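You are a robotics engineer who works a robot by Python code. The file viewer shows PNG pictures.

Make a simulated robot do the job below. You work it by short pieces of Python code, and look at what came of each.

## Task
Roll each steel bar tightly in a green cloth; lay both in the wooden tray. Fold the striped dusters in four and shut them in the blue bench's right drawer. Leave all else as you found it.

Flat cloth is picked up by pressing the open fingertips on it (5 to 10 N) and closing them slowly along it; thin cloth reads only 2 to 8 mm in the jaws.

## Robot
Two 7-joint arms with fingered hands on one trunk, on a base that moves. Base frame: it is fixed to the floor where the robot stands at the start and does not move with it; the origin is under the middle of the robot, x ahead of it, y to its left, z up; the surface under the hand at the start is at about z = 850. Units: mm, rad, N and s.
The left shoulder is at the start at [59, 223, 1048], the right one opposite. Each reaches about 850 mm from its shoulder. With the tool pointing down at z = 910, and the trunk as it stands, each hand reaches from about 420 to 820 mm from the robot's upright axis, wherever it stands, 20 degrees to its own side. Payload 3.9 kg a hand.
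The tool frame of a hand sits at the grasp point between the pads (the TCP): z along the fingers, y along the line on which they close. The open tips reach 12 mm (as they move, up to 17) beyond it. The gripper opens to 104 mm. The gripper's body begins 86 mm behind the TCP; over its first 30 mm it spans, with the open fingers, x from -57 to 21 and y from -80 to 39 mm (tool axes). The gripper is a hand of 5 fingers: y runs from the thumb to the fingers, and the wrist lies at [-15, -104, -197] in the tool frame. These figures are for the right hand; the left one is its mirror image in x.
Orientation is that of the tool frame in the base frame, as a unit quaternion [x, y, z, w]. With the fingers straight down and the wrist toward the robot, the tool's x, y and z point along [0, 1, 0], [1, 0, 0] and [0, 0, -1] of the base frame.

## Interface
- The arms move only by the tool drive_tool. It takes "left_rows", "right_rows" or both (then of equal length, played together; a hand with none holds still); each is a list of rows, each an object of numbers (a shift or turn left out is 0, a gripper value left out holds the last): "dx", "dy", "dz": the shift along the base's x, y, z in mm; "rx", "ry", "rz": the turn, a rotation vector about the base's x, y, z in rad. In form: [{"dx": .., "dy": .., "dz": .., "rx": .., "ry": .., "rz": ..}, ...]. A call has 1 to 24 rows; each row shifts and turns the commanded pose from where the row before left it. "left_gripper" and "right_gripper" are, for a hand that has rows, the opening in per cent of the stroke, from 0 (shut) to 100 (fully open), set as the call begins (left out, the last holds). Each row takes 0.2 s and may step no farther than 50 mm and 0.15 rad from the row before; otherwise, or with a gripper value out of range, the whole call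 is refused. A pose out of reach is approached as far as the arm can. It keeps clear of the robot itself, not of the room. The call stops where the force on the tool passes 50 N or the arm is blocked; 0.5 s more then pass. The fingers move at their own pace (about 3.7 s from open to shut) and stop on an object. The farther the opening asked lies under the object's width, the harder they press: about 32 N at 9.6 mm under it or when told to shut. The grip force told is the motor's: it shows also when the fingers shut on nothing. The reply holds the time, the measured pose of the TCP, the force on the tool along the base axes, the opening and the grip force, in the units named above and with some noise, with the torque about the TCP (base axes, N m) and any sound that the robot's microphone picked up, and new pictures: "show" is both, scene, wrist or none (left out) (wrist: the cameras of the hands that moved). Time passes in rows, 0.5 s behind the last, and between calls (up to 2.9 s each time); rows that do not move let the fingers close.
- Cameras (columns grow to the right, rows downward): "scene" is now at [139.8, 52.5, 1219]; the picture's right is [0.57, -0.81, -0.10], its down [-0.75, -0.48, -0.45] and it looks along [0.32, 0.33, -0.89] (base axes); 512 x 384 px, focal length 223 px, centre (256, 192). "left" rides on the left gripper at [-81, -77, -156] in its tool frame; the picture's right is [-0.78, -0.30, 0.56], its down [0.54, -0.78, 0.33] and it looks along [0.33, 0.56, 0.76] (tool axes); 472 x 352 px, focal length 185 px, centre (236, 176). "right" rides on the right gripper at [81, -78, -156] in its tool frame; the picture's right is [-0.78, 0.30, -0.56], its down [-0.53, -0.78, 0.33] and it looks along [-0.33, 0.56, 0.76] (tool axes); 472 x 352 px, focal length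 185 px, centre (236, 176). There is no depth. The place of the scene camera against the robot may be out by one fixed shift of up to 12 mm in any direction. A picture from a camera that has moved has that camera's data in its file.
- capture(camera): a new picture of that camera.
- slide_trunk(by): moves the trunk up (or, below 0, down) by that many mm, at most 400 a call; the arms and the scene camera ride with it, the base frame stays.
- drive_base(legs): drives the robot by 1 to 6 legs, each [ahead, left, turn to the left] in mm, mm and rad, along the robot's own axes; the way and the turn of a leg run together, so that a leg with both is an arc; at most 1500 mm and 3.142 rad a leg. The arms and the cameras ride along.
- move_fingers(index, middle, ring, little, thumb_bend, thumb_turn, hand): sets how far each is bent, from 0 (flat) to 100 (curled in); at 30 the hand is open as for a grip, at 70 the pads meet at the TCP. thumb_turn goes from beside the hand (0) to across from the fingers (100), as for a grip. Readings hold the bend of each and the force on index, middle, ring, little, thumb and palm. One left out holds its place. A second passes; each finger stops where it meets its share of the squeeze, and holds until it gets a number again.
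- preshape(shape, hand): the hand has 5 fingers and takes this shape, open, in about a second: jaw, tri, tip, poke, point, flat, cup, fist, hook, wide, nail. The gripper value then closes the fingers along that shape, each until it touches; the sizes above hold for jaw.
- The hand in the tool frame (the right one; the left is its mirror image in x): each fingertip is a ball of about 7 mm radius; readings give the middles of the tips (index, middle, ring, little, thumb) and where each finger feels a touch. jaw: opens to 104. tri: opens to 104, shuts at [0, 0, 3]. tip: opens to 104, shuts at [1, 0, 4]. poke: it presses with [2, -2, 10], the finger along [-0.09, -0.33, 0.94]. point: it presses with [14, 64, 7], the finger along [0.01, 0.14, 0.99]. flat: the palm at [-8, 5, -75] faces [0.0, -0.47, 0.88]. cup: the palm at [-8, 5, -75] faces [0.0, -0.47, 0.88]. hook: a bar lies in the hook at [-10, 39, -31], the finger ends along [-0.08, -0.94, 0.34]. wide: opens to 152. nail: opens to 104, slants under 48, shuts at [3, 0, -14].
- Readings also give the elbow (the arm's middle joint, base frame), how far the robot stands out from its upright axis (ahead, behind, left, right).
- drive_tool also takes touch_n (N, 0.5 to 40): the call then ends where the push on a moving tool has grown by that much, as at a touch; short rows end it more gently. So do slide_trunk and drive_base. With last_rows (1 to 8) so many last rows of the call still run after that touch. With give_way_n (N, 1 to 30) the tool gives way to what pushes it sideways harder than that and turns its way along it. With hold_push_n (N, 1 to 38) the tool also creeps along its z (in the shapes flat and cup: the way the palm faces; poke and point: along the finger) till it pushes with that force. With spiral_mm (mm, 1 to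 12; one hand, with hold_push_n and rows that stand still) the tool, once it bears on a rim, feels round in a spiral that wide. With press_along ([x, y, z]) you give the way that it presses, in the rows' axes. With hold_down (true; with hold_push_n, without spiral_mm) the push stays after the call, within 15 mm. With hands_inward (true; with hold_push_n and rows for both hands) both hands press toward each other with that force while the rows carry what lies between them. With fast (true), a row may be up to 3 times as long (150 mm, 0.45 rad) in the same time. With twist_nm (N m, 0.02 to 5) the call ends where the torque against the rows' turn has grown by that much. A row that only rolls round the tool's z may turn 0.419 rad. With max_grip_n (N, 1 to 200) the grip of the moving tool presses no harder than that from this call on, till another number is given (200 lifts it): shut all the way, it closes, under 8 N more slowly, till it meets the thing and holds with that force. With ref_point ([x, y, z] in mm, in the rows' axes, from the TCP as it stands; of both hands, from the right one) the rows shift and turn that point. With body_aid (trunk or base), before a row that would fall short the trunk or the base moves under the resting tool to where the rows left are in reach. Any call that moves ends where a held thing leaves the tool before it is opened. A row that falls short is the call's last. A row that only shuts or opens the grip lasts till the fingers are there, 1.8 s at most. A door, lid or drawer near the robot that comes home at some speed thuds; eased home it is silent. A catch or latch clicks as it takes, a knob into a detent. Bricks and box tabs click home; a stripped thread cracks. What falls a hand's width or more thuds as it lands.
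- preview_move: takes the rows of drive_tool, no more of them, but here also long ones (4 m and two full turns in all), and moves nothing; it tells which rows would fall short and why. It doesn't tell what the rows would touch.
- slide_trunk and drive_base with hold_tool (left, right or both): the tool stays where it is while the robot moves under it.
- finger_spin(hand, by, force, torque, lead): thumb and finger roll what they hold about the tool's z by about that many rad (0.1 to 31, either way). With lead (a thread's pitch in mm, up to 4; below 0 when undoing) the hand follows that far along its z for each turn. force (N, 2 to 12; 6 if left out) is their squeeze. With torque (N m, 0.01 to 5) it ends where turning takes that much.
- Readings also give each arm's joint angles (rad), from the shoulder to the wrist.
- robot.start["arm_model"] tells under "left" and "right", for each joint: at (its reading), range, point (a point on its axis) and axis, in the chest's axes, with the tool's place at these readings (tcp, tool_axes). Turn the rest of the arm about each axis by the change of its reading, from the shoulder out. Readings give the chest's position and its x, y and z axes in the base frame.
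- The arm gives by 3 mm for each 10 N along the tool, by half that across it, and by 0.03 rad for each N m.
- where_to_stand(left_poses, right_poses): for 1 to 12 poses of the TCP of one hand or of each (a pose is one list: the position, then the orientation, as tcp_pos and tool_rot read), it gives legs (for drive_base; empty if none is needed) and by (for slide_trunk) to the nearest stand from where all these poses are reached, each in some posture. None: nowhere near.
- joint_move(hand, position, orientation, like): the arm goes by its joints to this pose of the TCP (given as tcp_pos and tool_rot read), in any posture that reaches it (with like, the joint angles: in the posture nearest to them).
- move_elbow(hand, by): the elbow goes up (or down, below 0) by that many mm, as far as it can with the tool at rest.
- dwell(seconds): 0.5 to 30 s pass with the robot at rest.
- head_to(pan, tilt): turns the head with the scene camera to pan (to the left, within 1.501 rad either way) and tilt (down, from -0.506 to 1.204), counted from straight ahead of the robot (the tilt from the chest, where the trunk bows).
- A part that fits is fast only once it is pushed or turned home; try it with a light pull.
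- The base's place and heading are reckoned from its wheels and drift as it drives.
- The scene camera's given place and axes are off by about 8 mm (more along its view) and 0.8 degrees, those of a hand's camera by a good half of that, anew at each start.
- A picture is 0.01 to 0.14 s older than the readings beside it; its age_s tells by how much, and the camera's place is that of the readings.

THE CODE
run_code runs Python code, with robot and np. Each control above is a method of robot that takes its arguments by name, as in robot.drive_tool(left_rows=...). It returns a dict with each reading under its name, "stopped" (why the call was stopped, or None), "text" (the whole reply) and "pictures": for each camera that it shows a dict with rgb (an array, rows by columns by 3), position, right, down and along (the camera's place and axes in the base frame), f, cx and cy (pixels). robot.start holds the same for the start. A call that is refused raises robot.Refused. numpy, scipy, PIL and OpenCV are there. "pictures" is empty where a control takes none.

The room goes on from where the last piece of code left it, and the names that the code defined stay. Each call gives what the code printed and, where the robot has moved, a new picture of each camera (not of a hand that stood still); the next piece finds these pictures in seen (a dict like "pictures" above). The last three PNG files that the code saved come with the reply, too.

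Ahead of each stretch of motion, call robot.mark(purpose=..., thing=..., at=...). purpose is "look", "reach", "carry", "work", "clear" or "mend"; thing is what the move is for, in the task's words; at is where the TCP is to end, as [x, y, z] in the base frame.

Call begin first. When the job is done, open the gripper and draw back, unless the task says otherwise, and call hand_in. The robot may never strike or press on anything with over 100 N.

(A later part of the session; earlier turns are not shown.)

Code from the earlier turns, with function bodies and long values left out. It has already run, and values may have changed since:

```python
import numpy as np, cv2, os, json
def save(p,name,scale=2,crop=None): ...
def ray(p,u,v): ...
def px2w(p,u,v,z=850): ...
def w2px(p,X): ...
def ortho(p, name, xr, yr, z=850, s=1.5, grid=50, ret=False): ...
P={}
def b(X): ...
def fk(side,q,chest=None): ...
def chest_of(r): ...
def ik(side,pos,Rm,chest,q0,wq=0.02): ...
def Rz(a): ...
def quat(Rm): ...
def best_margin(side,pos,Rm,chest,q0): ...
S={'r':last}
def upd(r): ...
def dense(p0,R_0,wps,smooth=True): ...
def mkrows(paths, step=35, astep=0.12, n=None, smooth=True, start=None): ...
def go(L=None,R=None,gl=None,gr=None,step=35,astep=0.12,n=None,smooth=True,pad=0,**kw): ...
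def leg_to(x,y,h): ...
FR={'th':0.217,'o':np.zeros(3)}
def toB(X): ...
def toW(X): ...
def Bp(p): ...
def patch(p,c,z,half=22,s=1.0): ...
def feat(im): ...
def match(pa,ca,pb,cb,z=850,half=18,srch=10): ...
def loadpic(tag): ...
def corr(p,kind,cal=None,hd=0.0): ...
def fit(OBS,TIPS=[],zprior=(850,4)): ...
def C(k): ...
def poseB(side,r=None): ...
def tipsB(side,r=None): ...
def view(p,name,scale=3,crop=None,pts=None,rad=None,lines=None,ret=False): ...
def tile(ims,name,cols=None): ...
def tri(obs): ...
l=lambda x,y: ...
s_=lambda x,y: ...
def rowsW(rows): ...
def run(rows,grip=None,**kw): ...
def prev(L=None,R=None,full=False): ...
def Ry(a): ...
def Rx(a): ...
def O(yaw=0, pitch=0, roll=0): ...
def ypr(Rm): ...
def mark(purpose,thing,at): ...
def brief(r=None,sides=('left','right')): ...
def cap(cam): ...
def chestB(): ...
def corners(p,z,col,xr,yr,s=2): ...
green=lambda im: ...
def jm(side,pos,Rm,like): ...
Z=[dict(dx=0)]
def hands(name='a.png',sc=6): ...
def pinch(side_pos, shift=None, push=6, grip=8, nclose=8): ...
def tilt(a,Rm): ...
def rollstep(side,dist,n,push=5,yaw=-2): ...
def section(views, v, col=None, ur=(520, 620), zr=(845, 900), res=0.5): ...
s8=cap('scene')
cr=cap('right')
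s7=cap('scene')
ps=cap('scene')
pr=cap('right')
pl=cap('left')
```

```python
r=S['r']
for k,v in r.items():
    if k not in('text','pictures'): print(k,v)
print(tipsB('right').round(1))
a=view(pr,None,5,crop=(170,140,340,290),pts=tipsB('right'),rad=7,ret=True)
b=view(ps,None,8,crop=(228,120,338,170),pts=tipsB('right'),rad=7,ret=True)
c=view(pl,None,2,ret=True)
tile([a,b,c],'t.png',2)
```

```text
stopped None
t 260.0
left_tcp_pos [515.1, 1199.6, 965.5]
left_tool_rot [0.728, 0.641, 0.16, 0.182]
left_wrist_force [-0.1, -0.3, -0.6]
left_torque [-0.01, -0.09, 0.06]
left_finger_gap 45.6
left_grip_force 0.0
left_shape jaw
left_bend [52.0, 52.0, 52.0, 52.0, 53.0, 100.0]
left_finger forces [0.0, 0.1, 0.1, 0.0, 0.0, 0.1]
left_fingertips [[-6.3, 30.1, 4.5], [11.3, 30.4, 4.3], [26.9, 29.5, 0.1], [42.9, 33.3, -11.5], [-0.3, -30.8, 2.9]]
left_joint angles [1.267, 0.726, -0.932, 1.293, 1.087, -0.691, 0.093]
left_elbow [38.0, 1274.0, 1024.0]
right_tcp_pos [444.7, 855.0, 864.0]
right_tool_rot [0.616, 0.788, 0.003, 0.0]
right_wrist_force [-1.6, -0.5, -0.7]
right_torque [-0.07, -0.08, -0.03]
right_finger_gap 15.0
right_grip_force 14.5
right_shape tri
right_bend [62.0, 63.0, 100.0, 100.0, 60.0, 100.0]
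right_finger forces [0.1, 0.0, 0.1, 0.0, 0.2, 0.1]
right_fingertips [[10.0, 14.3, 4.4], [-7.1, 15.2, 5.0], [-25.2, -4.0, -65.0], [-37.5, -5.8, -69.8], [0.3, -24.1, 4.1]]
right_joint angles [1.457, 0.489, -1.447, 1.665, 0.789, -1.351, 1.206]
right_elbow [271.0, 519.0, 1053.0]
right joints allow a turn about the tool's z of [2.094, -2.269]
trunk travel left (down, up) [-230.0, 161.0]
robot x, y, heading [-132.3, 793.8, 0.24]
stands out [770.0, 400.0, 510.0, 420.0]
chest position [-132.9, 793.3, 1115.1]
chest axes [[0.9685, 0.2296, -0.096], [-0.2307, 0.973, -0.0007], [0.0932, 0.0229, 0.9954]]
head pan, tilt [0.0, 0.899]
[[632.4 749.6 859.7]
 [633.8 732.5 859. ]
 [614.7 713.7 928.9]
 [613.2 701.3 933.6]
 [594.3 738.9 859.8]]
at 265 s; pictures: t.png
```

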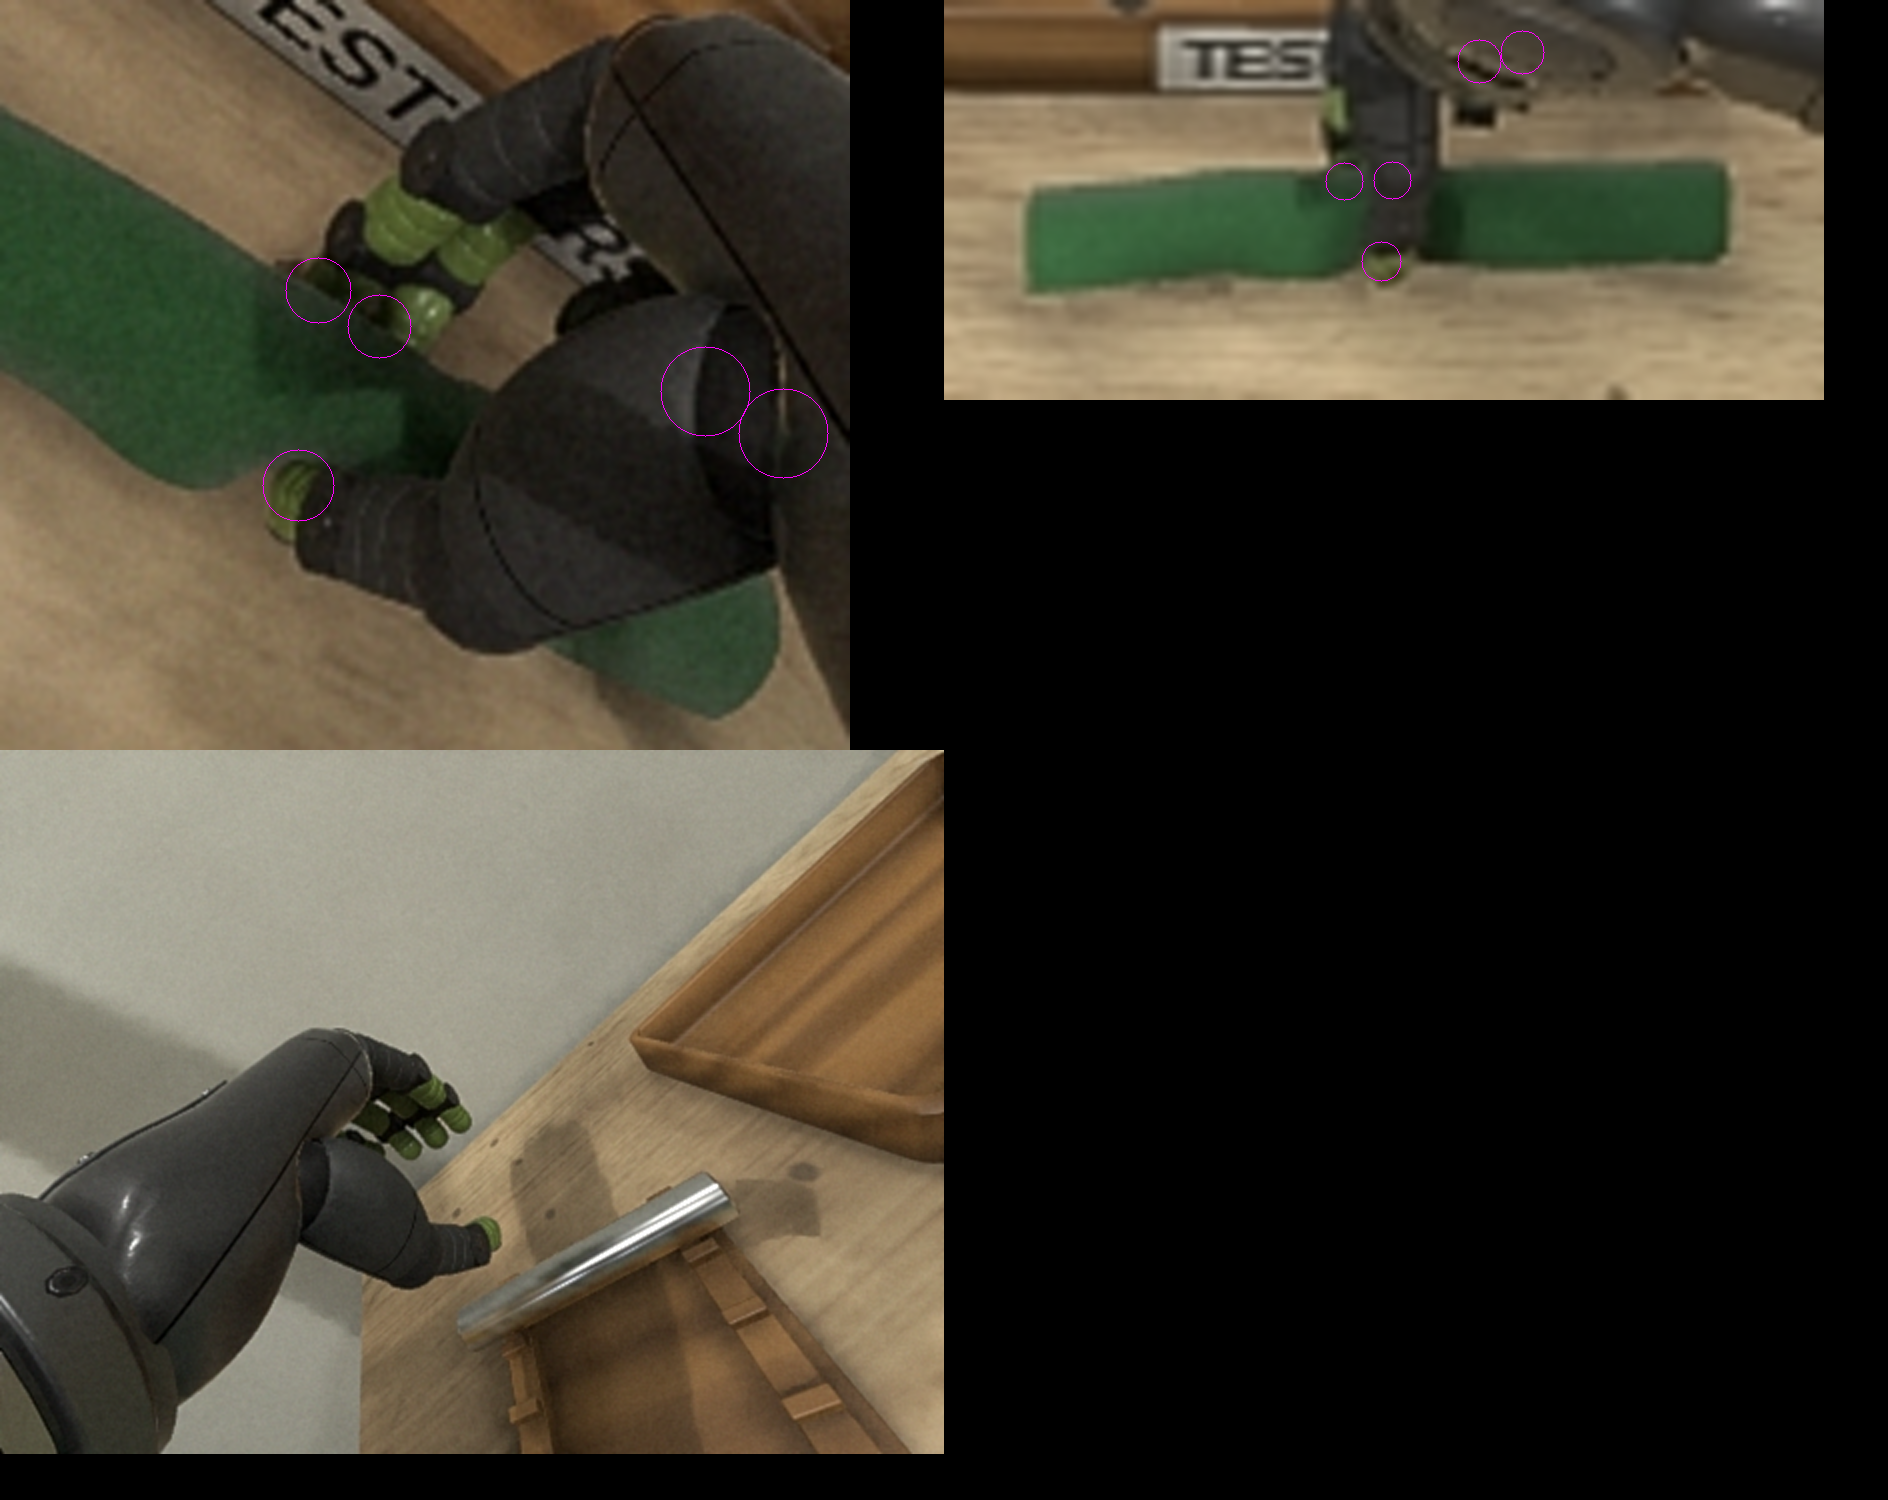

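```python
mark('mend','first rolled bar',[614,734,862.5])
run({'right':Z*1},{'right':48})
go(R=[([614,736,905],O(2,0))],step=20)
upd(robot.preshape(shape='jaw',hand='right'))
run({'right':Z*1},{'right':52}); brief(sides=['right'])
p1=cap('scene'); p2=cap('right')
a=ortho(p1,None,(520,720),(580,900),z=867,s=3,ret=True); b=ortho(p2,None,(520,720),(580,900),z=867,s=3,ret=True)
tile([a,b],'t.png',1)
```

```text
t 270.2 stopped: None
  right [613.9 735.9 904.9] [ 2.1  0.1 -0.2] F [-0.5  0.2 -0.2] gap 53.7 grip 0.0 ff [0.0, 0.0, 0.1, 0.1, 0.0, 0.0] elb [ 377.  444. 1071.] m 0.59 j6
at 270 s; pictures: scene, right, t.png
```

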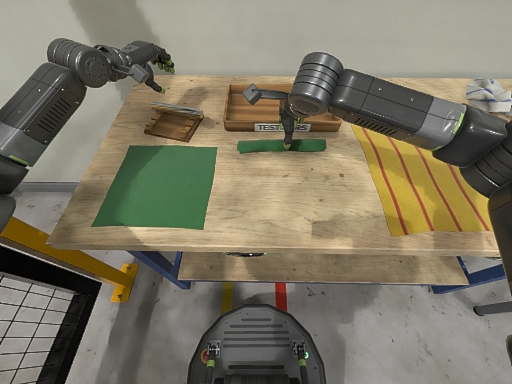

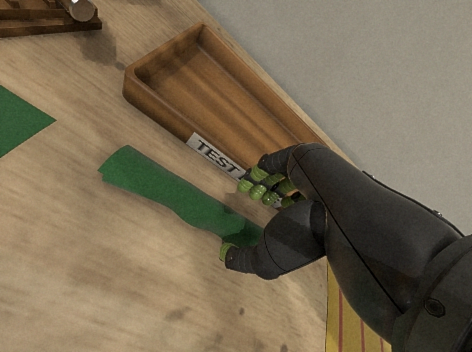

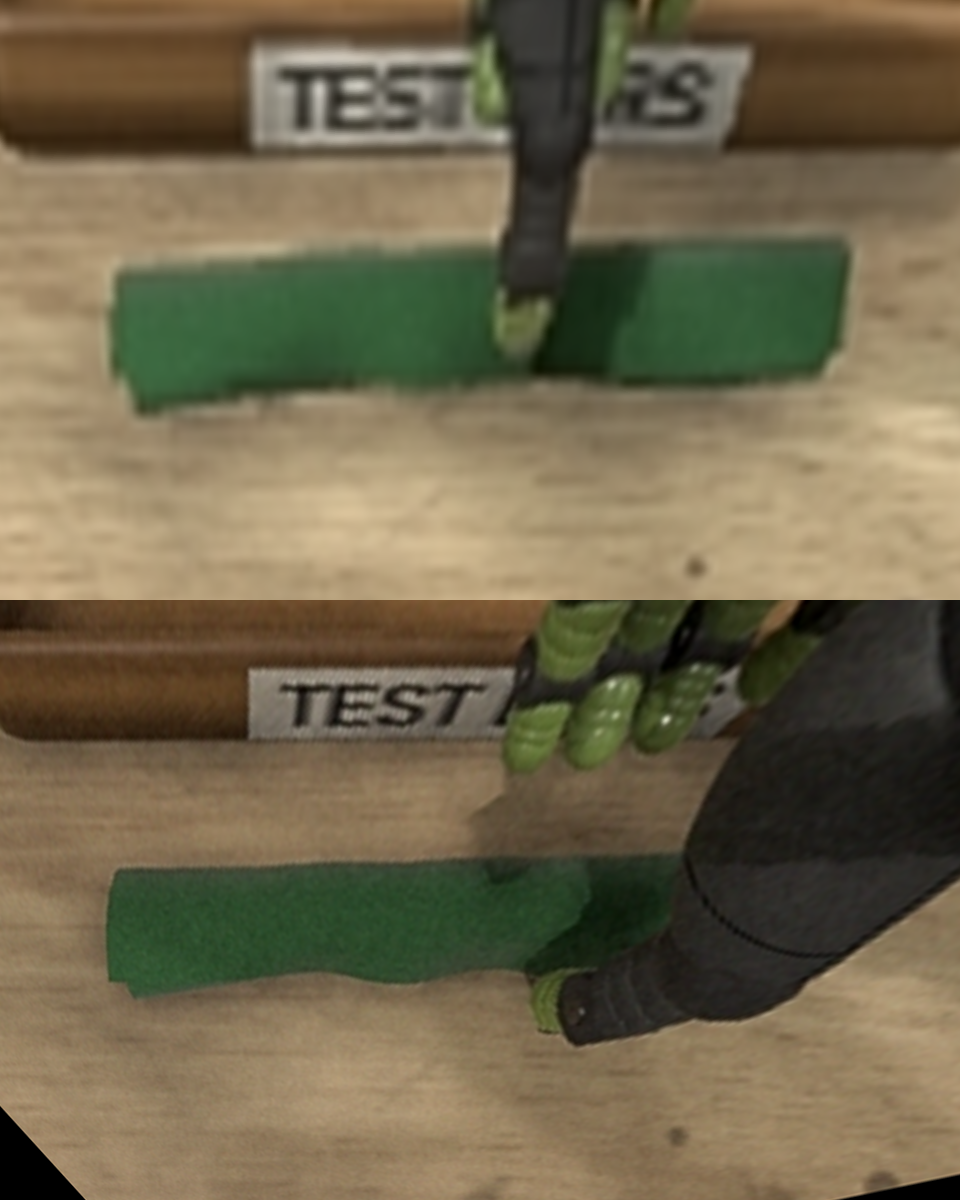

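```python
go(R=[([616,733,862.5],O(2,0))],step=15,pad=2); brief(sides=['right'])
r0=dict(S['r'])
run({'right':Z*8},{'right':0},max_grip_n=14); brief(sides=['right']); print(S['r']['right_fingertips'])
run({'right':[dict(dz=3)]*4+Z*2}); brief(sides=['right']); print(S['r']['right_fingertips'])
F=(np.array(S['r']['right_wrist_force'])-r0['right_wrist_force'])@Rz(FR['th']); T=(np.array(S['r']['right_torque'])-r0['right_torque'])@Rz(FR['th'])
print('F',F,'T',T, 'raw',np.array(S['r']['right_torque'])@Rz(FR['th']), 'dv',T[0]/F[2]*1000,'du',-T[1]/F[2]*1000)
p1=cap('scene'); p2=cap('right')
a=view(p1,None,6,crop=(210,110,370,175),ret=True); b=view(p2,None,2,ret=True)
tile([a,b],'t.png',1)
```

```text
t 271.2 stopped: None
  right [615.7 733.2 862.6] [ 1.9 -0.   0. ] F [-0.6  0.2  0.1] gap 53.4 grip 0.1 ff [0.0, 0.1, 0.0, 0.0, 0.0, 0.1] elb [ 374.  443. 1052.] m 0.66 j6
t 274.8 stopped: None
  right [615.7 732.9 862.9] [ 2.1  0.2 -0. ] F [-0.3 -0.3  1.2] gap 10.5 grip 14.3 ff [0.4, 1.4, 0.0, 0.0, 0.1, 0.1] elb [ 374.  442. 1053.] m 0.66 j6
[[6.2, 12.1, 4.5], [-12.1, 10.4, 5.0], [-27.7, 8.4, 2.9], [-43.2, 2.7, -12.7], [2.3, -27.4, 3.5]]
t 276.4 stopped: None
  right [616.4 732.5 874.8] [ 1.9  0.2 -0. ] F [-0.5  0.1 -5.7] gap 8.2 grip 14.2 ff [0.3, 0.0, 0.0, 0.0, 0.1, 0.0] elb [ 375.  442. 1058.] m 0.64 j6
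[[7.1, 13.5, 5.1], [-11.6, 11.5, 7.6], [-28.0, 8.1, 1.0], [-42.0, 2.0, -12.6], [4.1, -26.8, 4.1]]
F [ 0.07612468 -0.11918487 -5.8       ] T [ 0.05428685 -0.03244901  0.01      ] raw [ 0.01753181 -0.10626681  0.        ] dv -9.359800979158326 du -5.5946572584763015
at 277 s; pictures: scene, right, t.png
```

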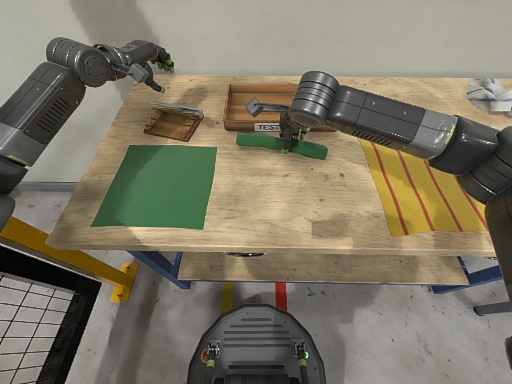

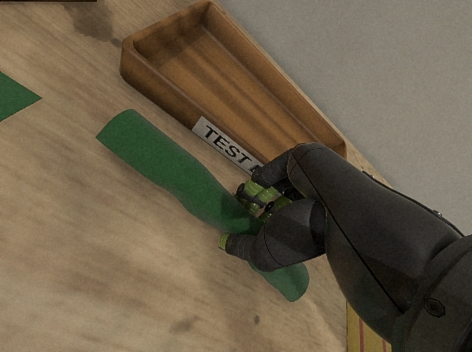

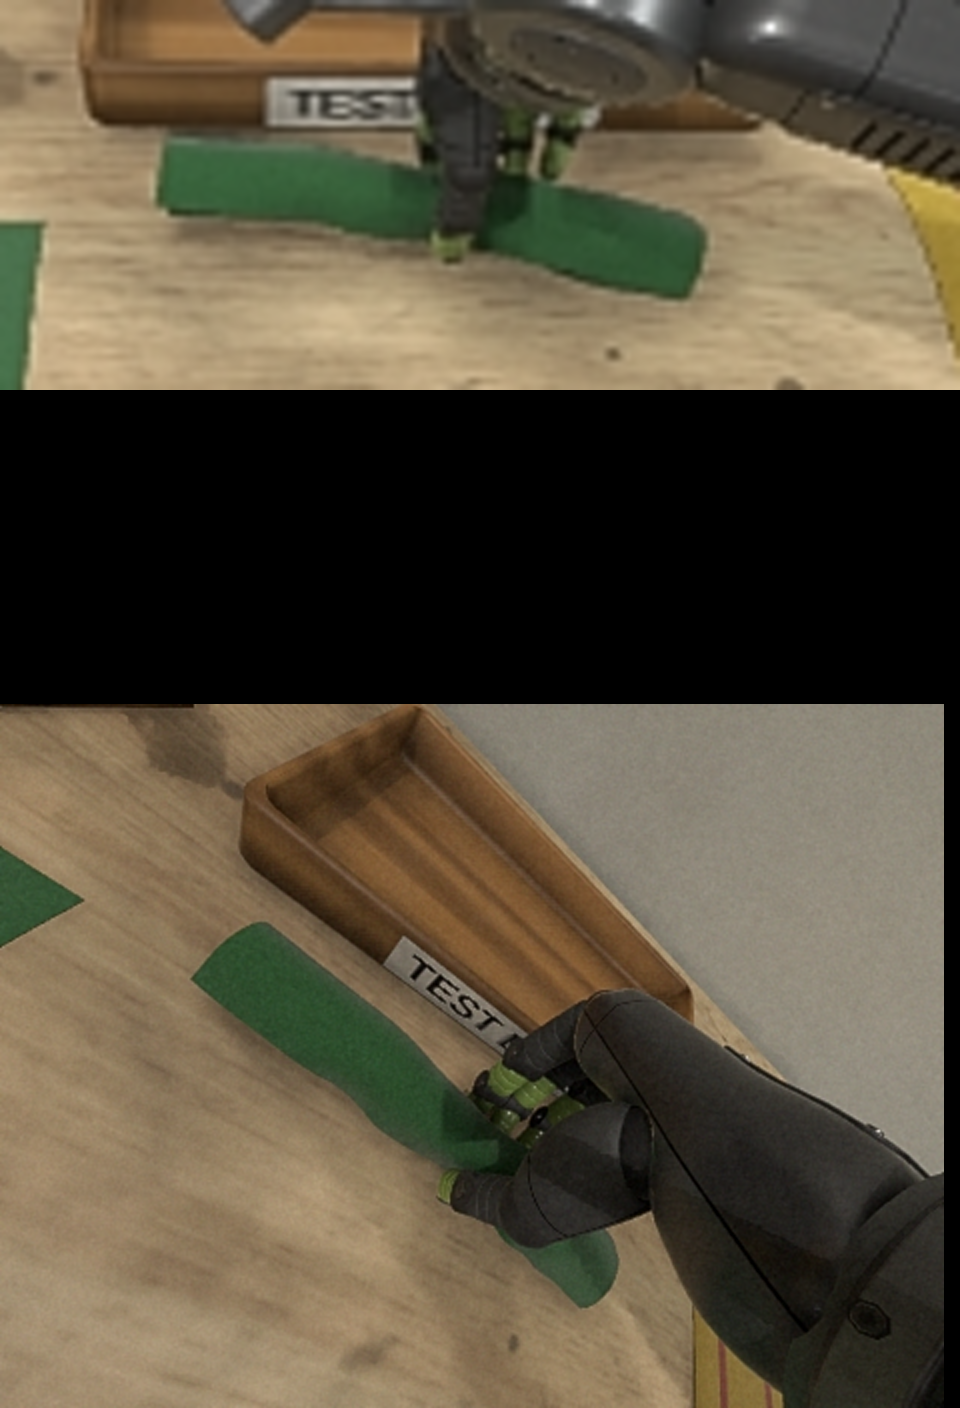

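```python
mark('carry','first rolled bar',[748,735,870])
go(R=[([616,733,912],O(8,0))],step=8,pad=2); brief(sides=['right']); print(S['r']['right_fingertips'])
F=(np.array(S['r']['right_wrist_force'])-r0['right_wrist_force'])@Rz(FR['th']); T=(np.array(S['r']['right_torque'])-r0['right_torque'])@Rz(FR['th'])
print('F',F,'T',T, 'dv',T[0]/F[2]*1000,'du',-T[1]/F[2]*1000)
p1=cap('scene'); p2=cap('right'); p3=cap('left')
a=view(p1,None,6,crop=(210,100,370,175),ret=True); b=view(p2,None,2,ret=True)
tile([a,b],'t.png',1)
```

```text
t 278.4 stopped: None
  right [615.8 733.3 911.7] [ 7.9 -0.2  0.1] F [ 1.4  0.4 -5.2] gap 4.4 grip 13.9 ff [0.3, 0.0, 0.0, 0.0, 0.1, 0.0] elb [ 375.  436. 1077.] m 0.65 j6
[[5.6, 12.6, 5.7], [-12.5, 12.2, 8.5], [-25.9, 1.9, -0.4], [-42.3, 1.3, -13.1], [1.3, -26.7, 3.5]]
F [ 1.98462129  0.17685684 -5.3       ] T [ 0.05643986 -0.02268353  0.02      ] dv -10.649029284912594 du -4.279912196667296
at 280 s; pictures: scene, right, t.png
```

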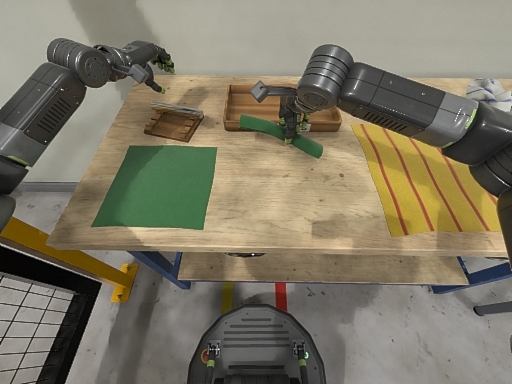

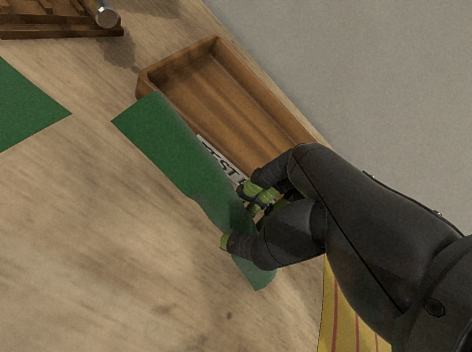

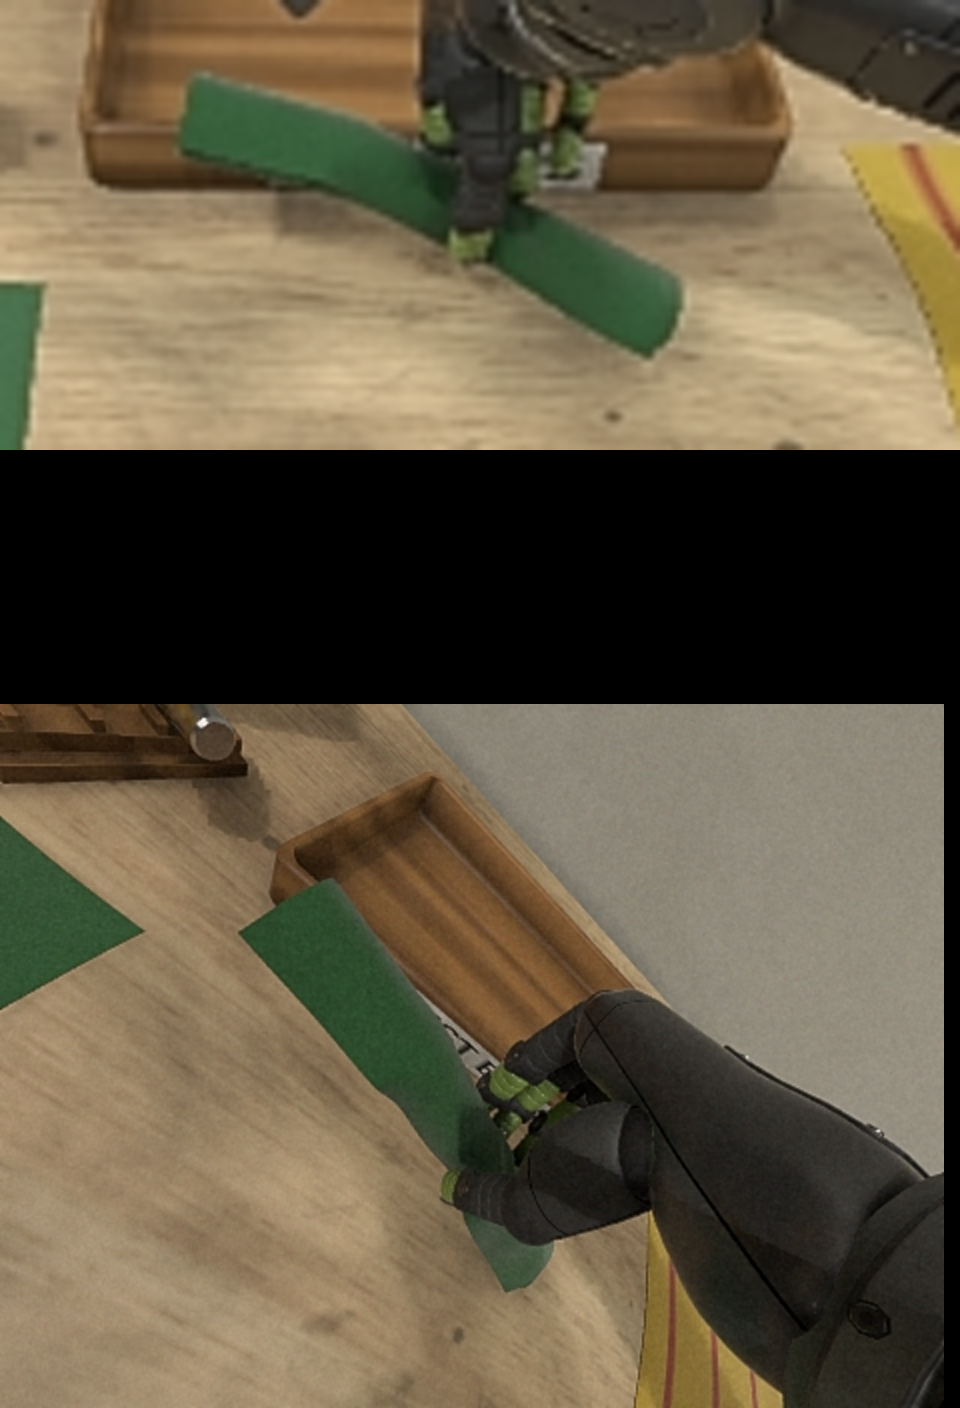

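```python
mark('mend','first rolled bar',[614,733,863])
go(R=[([616,733,864],O(12,0))],step=9,pad=2); brief(sides=['right']); print(S['r']['right_fingertips'])
p1=cap('scene'); p2=cap('right'); p3=cap('left')
a=ortho(p1,None,(520,720),(580,900),z=867,s=3,ret=True); b=ortho(p2,None,(520,720),(580,900),z=867,s=3,ret=True)
tile([a,b],'t.png',1)
```

```text
t 282.2 stopped: None
  right [616.6 734.2 871.8] [12.2  0.1  0.1] F [-1.8 -0.6  9.7] gap 2.0 grip 14.2 ff [0.5, 0.7, 0.0, 0.0, 0.2, 0.0] elb [ 369.  432. 1054.] m 0.76 j6
[[5.1, 12.4, 5.9], [-10.5, 8.0, 7.3], [-25.9, 1.9, -0.4], [-42.3, 1.3, -13.1], [5.5, -27.7, 4.9]]
at 284 s; pictures: scene, right, t.png
```

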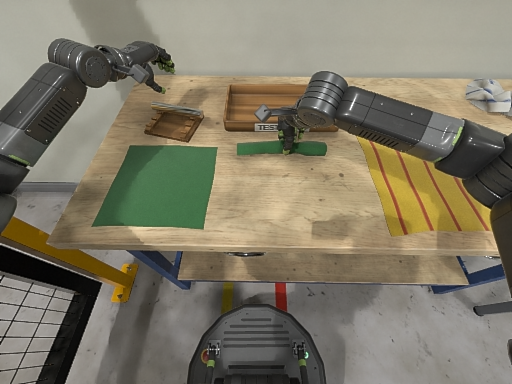

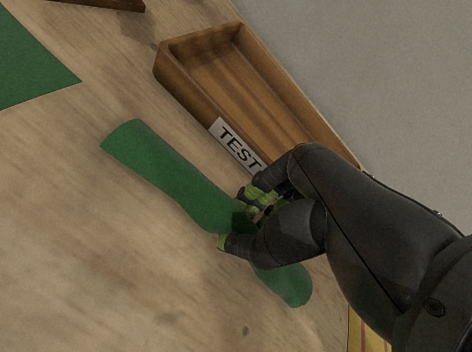

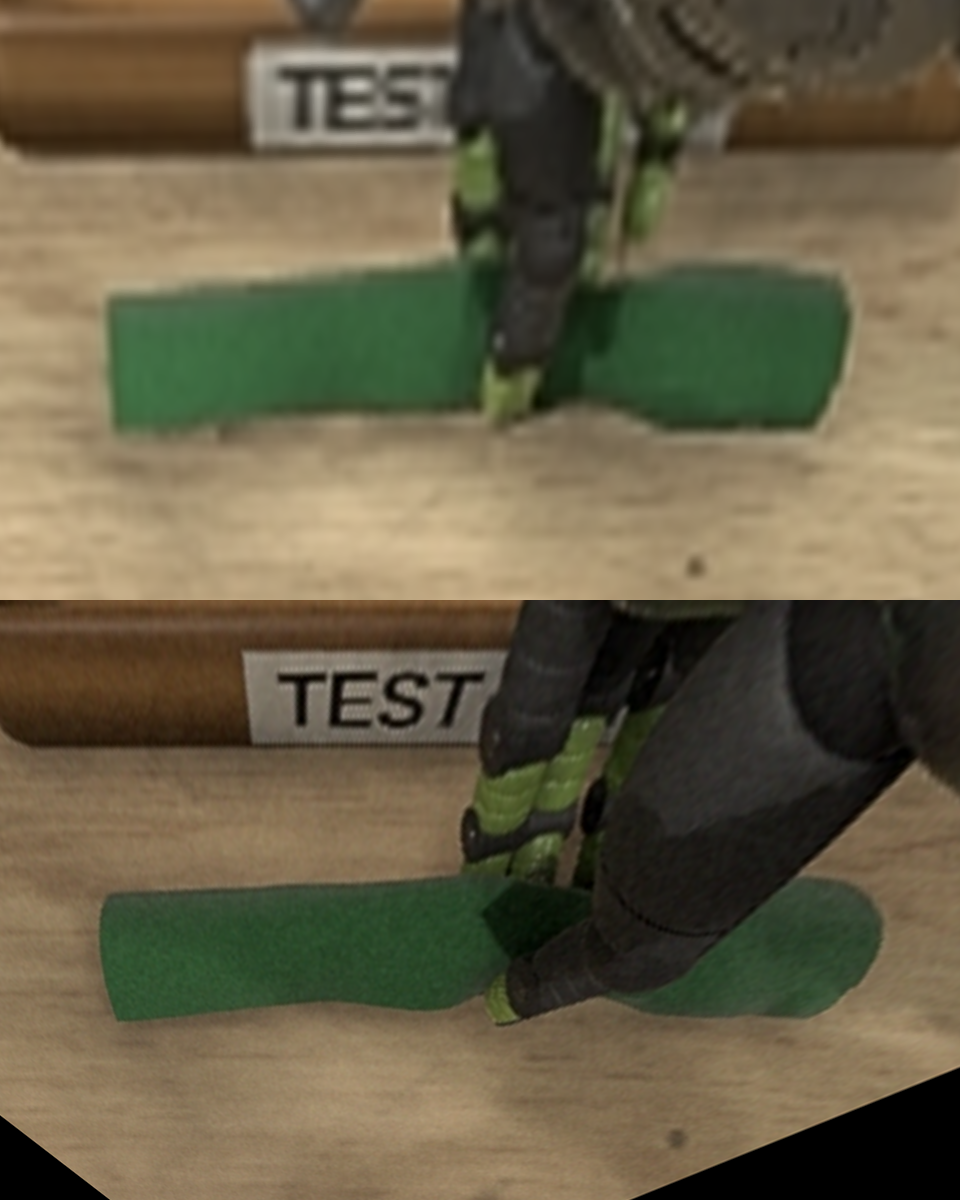

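```python
mark('mend','first rolled bar',[608,716,862.5])
run({'right':[dict(dz=1)]*2+Z*5},{'right':54}); brief(sides=['right'])
p1=cap('scene'); p2=cap('right')
a=ortho(p1,None,(520,720),(580,900),z=867,s=3,ret=True); b=ortho(p2,None,(520,720),(580,900),z=867,s=3,ret=True)
tile([a,b],'t.png',1)
```

```text
t 285.7 stopped: None
  right [615.6 733.5 865.9] [12.1 -0.1 -0.1] F [-0.6  0.   0.4] gap 55.8 grip 0.0 ff [0.0, 0.1, 0.0, 0.0, 0.0, 0.0] elb [ 367.  431. 1052.] m 0.76 j6
at 286 s; pictures: scene, right, t.png
```

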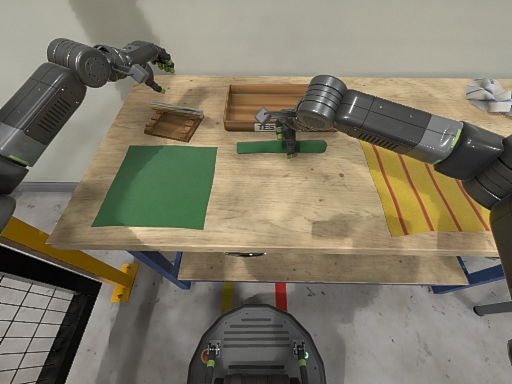

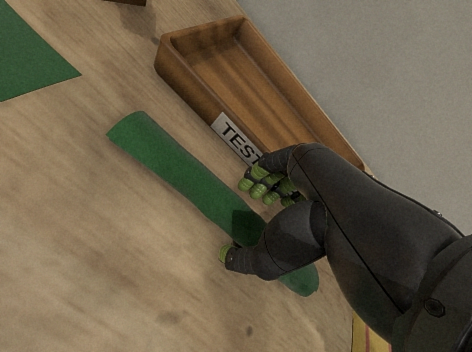

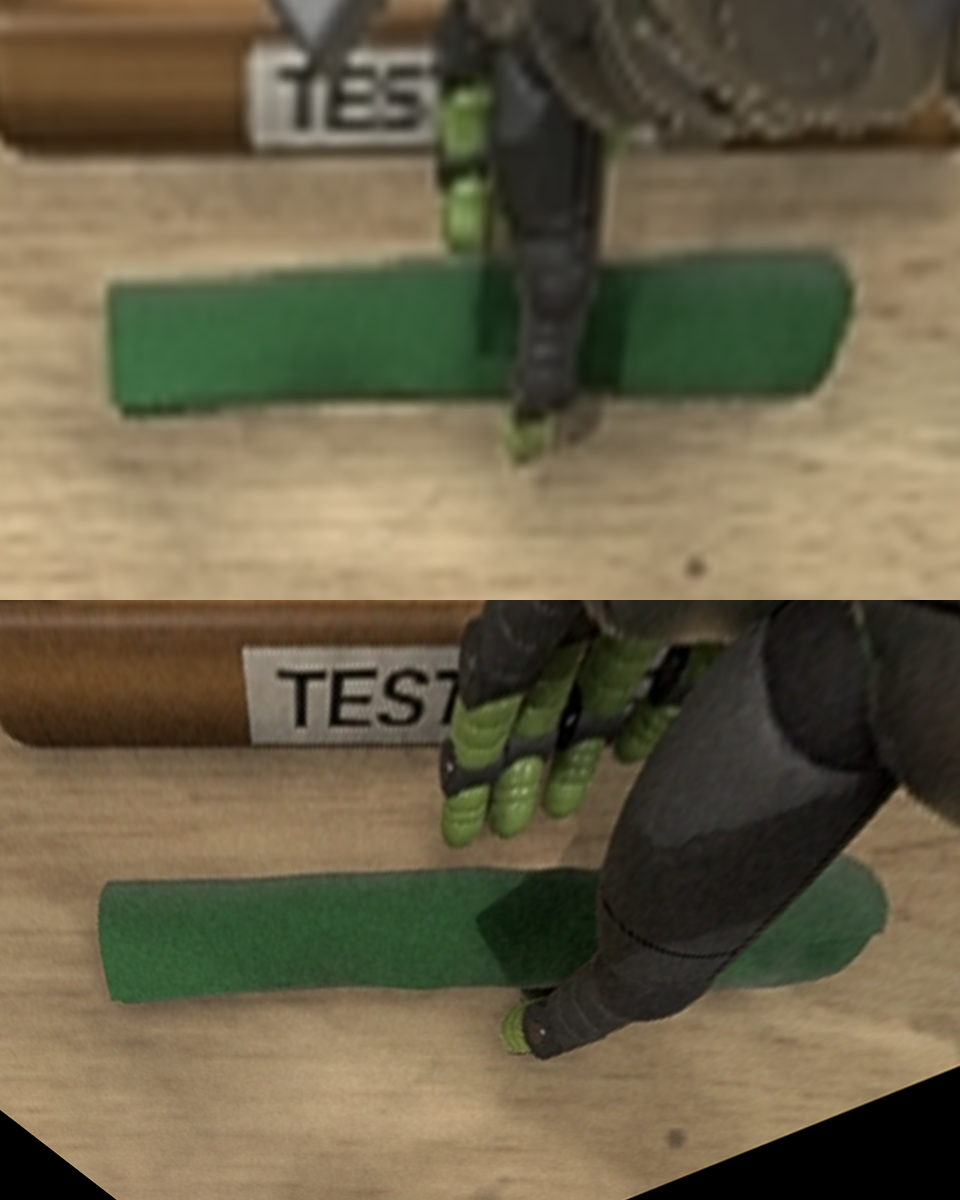

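```python
go(R=[([613,715,862.5],O(8,0))],step=8,pad=2); brief(sides=['right'])
r0=dict(S['r'])
run({'right':Z*8},{'right':0},max_grip_n=14); brief(sides=['right']); print(S['r']['right_fingertips'])
mark('carry','first rolled bar',[748,720,870])
run({'right':[dict(dz=3)]*2+[dict(dz=5)]*3+Z*2}); brief(sides=['right']); print(S['r']['right_fingertips'])
F=(np.array(S['r']['right_wrist_force'])-r0['right_wrist_force'])@Rz(FR['th']); T=(np.array(S['r']['right_torque'])-r0['right_torque'])@Rz(FR['th'])
print('F',F,'T',T, 'raw',np.array(S['r']['right_torque'])@Rz(FR['th']), 'dv',T[0]/F[2]*1000,'du',-T[1]/F[2]*1000)
p1=cap('scene'); p2=cap('right')
a=view(p1,None,6,crop=(210,110,370,175),ret=True); b=view(p2,None,2,ret=True)
tile([a,b],'t.png',1)
```

```text
t 286.8 stopped: None
  right [612.9 714.7 862.8] [ 8.2  0.1 -0.1] F [-0.4 -0.1 -0.1] gap 55.8 grip 0.1 ff [0.0, 0.1, 0.0, 0.0, 0.0, 0.0] elb [ 363.  420. 1054.] m 0.74 j6
t 290.6 stopped: None
  right [613.2 714.7 863.4] [ 8.2  0.1 -0.1] F [-1.4 -0.3  2.8] gap 10.2 grip 13.4 ff [0.9, 0.2, 0.1, 0.0, 0.3, 0.0] elb [ 363.  420. 1054.] m 0.74 j6
[[5.7, 14.5, 5.3], [-11.1, 10.8, 4.5], [-27.6, 6.9, 1.4], [-43.3, 5.3, -12.5], [2.8, -25.5, 4.8]]
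t 292.4 stopped: None
  right [613.2 714.5 880.8] [ 8.2  0.1 -0.1] F [-1.8  0.1 -7. ] gap 8.8 grip 14.4 ff [0.7, 0.3, 0.0, 0.0, 0.9, 0.0] elb [ 364.  420. 1062.] m 0.71 j6
[[6.0, 15.0, 4.8], [-11.2, 10.6, 6.0], [-27.6, 6.9, 1.4], [-43.6, 4.6, -12.3], [5.1, -25.3, 3.2]]
F [-1.38869694  0.20376656 -6.9       ] T [-0.030296   -0.04452137 -0.03      ] raw [-0.01607064 -0.11933874 -0.02      ] dv 4.390725009890445 du -6.452372206129334
at 293 s; pictures: scene, right, t.png
```

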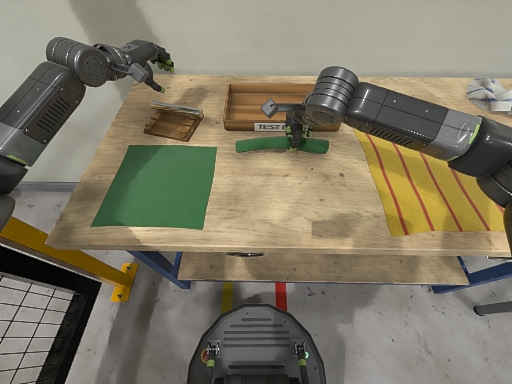

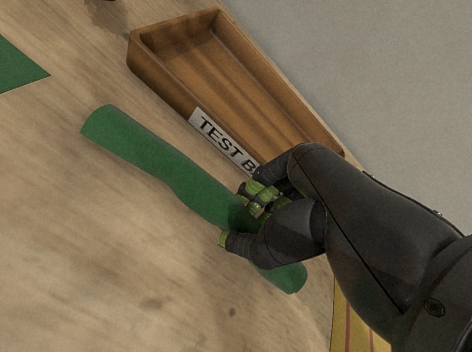

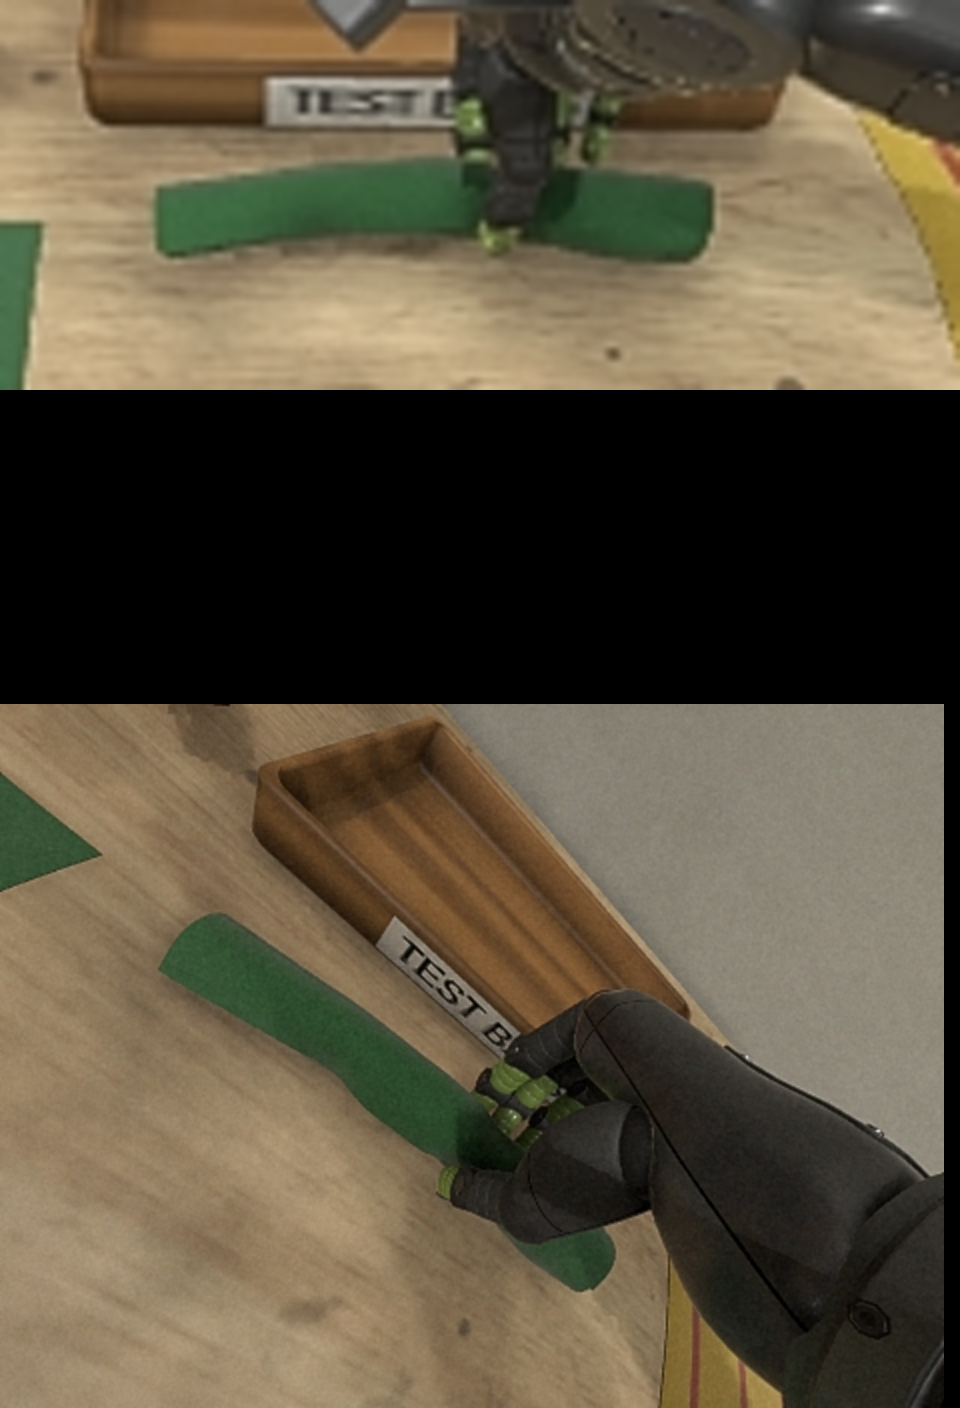

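```python
path=[([618,715,925],O(8,0)),([680,715,935],O(8,0)),([746,714,915],O(8,0))]
print(prev(R=path+[([748,714,872],O(8,0))]))
```

```text
PREV: every row is in reach
None
at 297 s; pictures: scene
```

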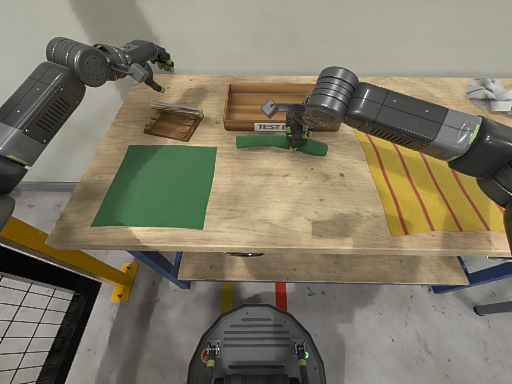

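```python
go(R=[([615,715,925],O(8,0))],step=12); brief(sides=['right']); print(S['r']['right_fingertips'])
F=(np.array(S['r']['right_wrist_force'])-r0['right_wrist_force'])@Rz(FR['th']); T=(np.array(S['r']['right_torque'])-r0['right_torque'])@Rz(FR['th'])
print('F',F,'T',T, 'dv',T[0]/F[2]*1000,'du',-T[1]/F[2]*1000)
p1=cap('scene'); p2=cap('right')
a=view(p1,None,6,crop=(210,100,370,175),ret=True); b=view(p2,None,2,ret=True)
tile([a,b],'t.png',1)
```

```text
t 302.1 stopped: None
  right [614.9 715.9 928.2] [ 7.8  0.2 -0. ] F [-0.6  0.2 -6.2] gap 6.1 grip 13.9 ff [1.3, 0.0, 0.0, 0.0, 1.1, 0.1] elb [ 368.  422. 1082.] m 0.63 j6
[[6.7, 14.8, 5.1], [-12.0, 12.3, 6.9], [-28.3, 4.2, -0.1], [-42.6, 2.9, -12.0], [2.8, -22.9, 4.1]]
F [-0.13071926  0.33602451 -6.1       ] T [-0.02268353 -0.05643986 -0.04      ] dv 3.7186122364486347 du -9.252435280333893
at 302 s; pictures: scene, right, t.png
```

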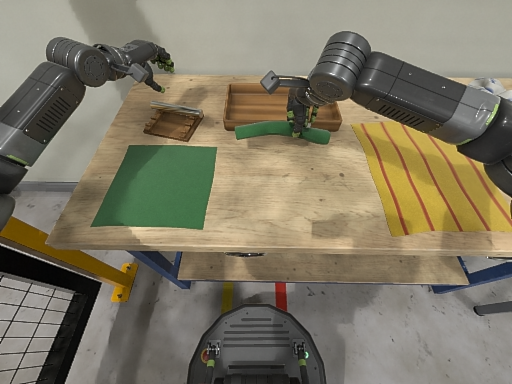

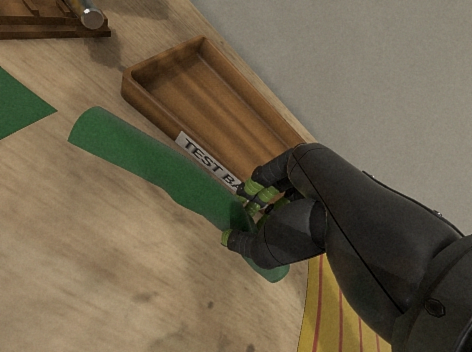

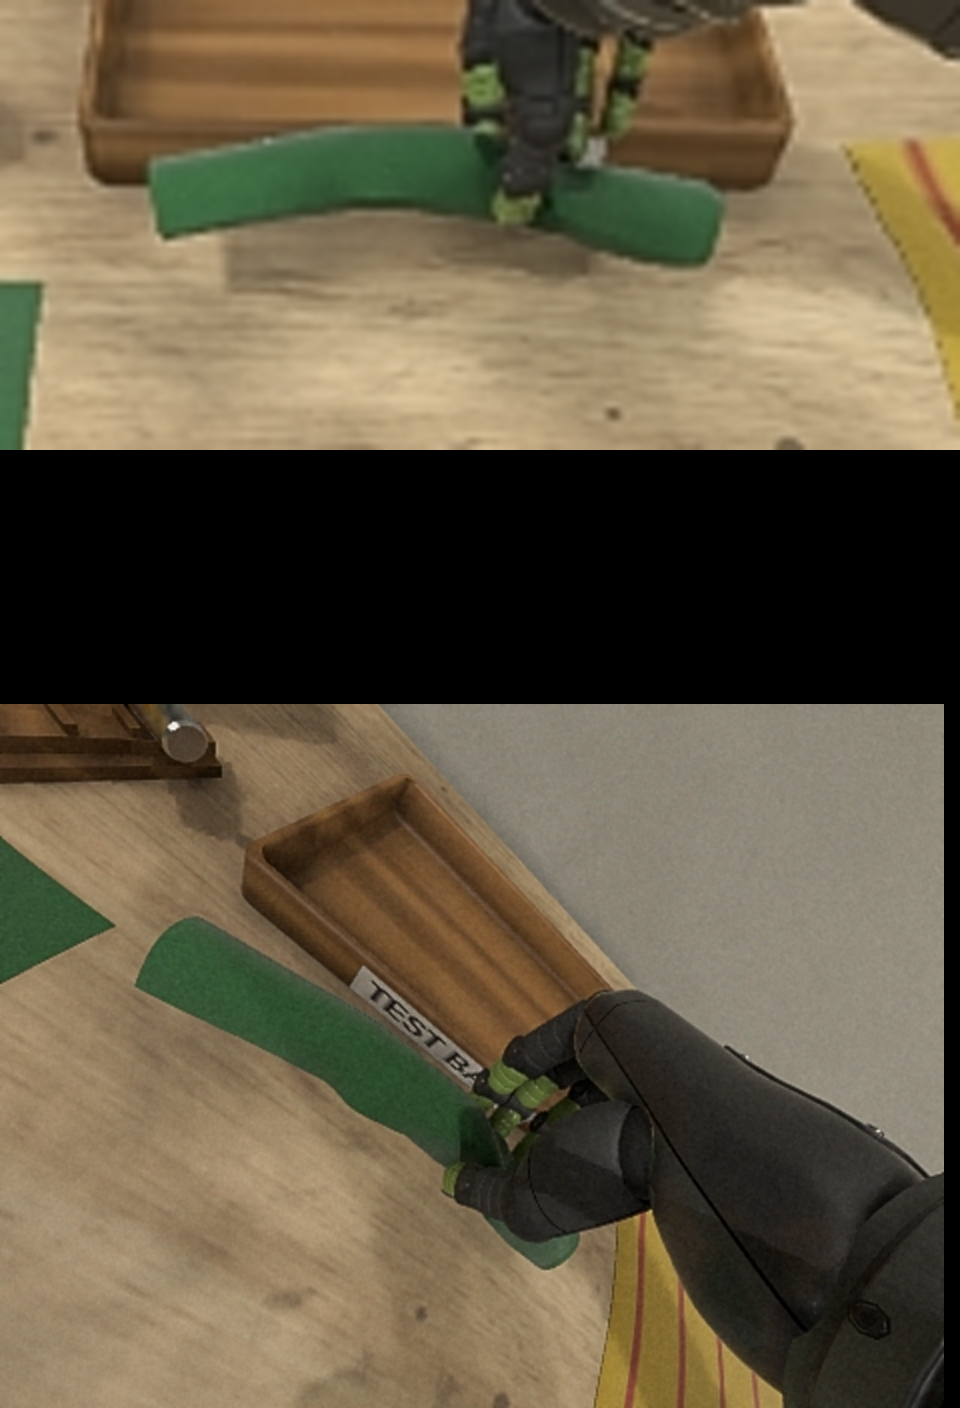

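```python
go(R=[([680,715,940],O(9,0)),([748,714,925],O(10,0)),([751,714,890],O(10,0))],step=20); brief(sides=['right'])
go(R=[([751,714,869],O(10,0))],step=5,touch_n=5.5); brief(sides=['right']); print(S['r']['right_fingertips'])
p1=cap('scene'); p2=cap('right'); p3=cap('left')
a=view(p1,None,6,crop=(210,70,370,150),ret=True); b=view(p2,None,2,ret=True); c=view(p3,None,2,ret=True)
tile([a,b,c],'t.png',2)
```

```text
t 304.6 stopped: None
  right [751.5 713.6 889.5] [ 9.9 -0.1 -0.2] F [-0.4 -0.2 -4.9] gap 6.1 grip 13.9 ff [1.0, 0.1, 0.0, 0.0, 1.2, 0.0] elb [ 399.  507. 1075.] m 0.70 j2
t 306.1 stopped: stopped in row 5 (right hand): the force on the tool changed by as much as was asked; the commanded pose now lies on the row's line, as far along as the tool got
  right [751.8 714.1 878.2] [ 9.8 -0.1  0.2] F [ 3.7  0.  -4.9] gap 6.1 grip 14.1 ff [0.6, 0.1, 0.1, 0.1, 1.3, 0.0] elb [ 399.  507. 1069.] m 0.70 j2
  >> stopped in row 5 (right hand): the force on the tool changed by as much as was asked; the commanded pose now lies on the row's line, as far along as the tool got
[[6.9, 13.3, 5.0], [-11.9, 11.2, 6.6], [-27.7, 4.6, -0.1], [-42.6, 2.9, -12.0], [4.5, -22.9, 3.8]]
at 308 s; pictures: scene, right, t.png
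```

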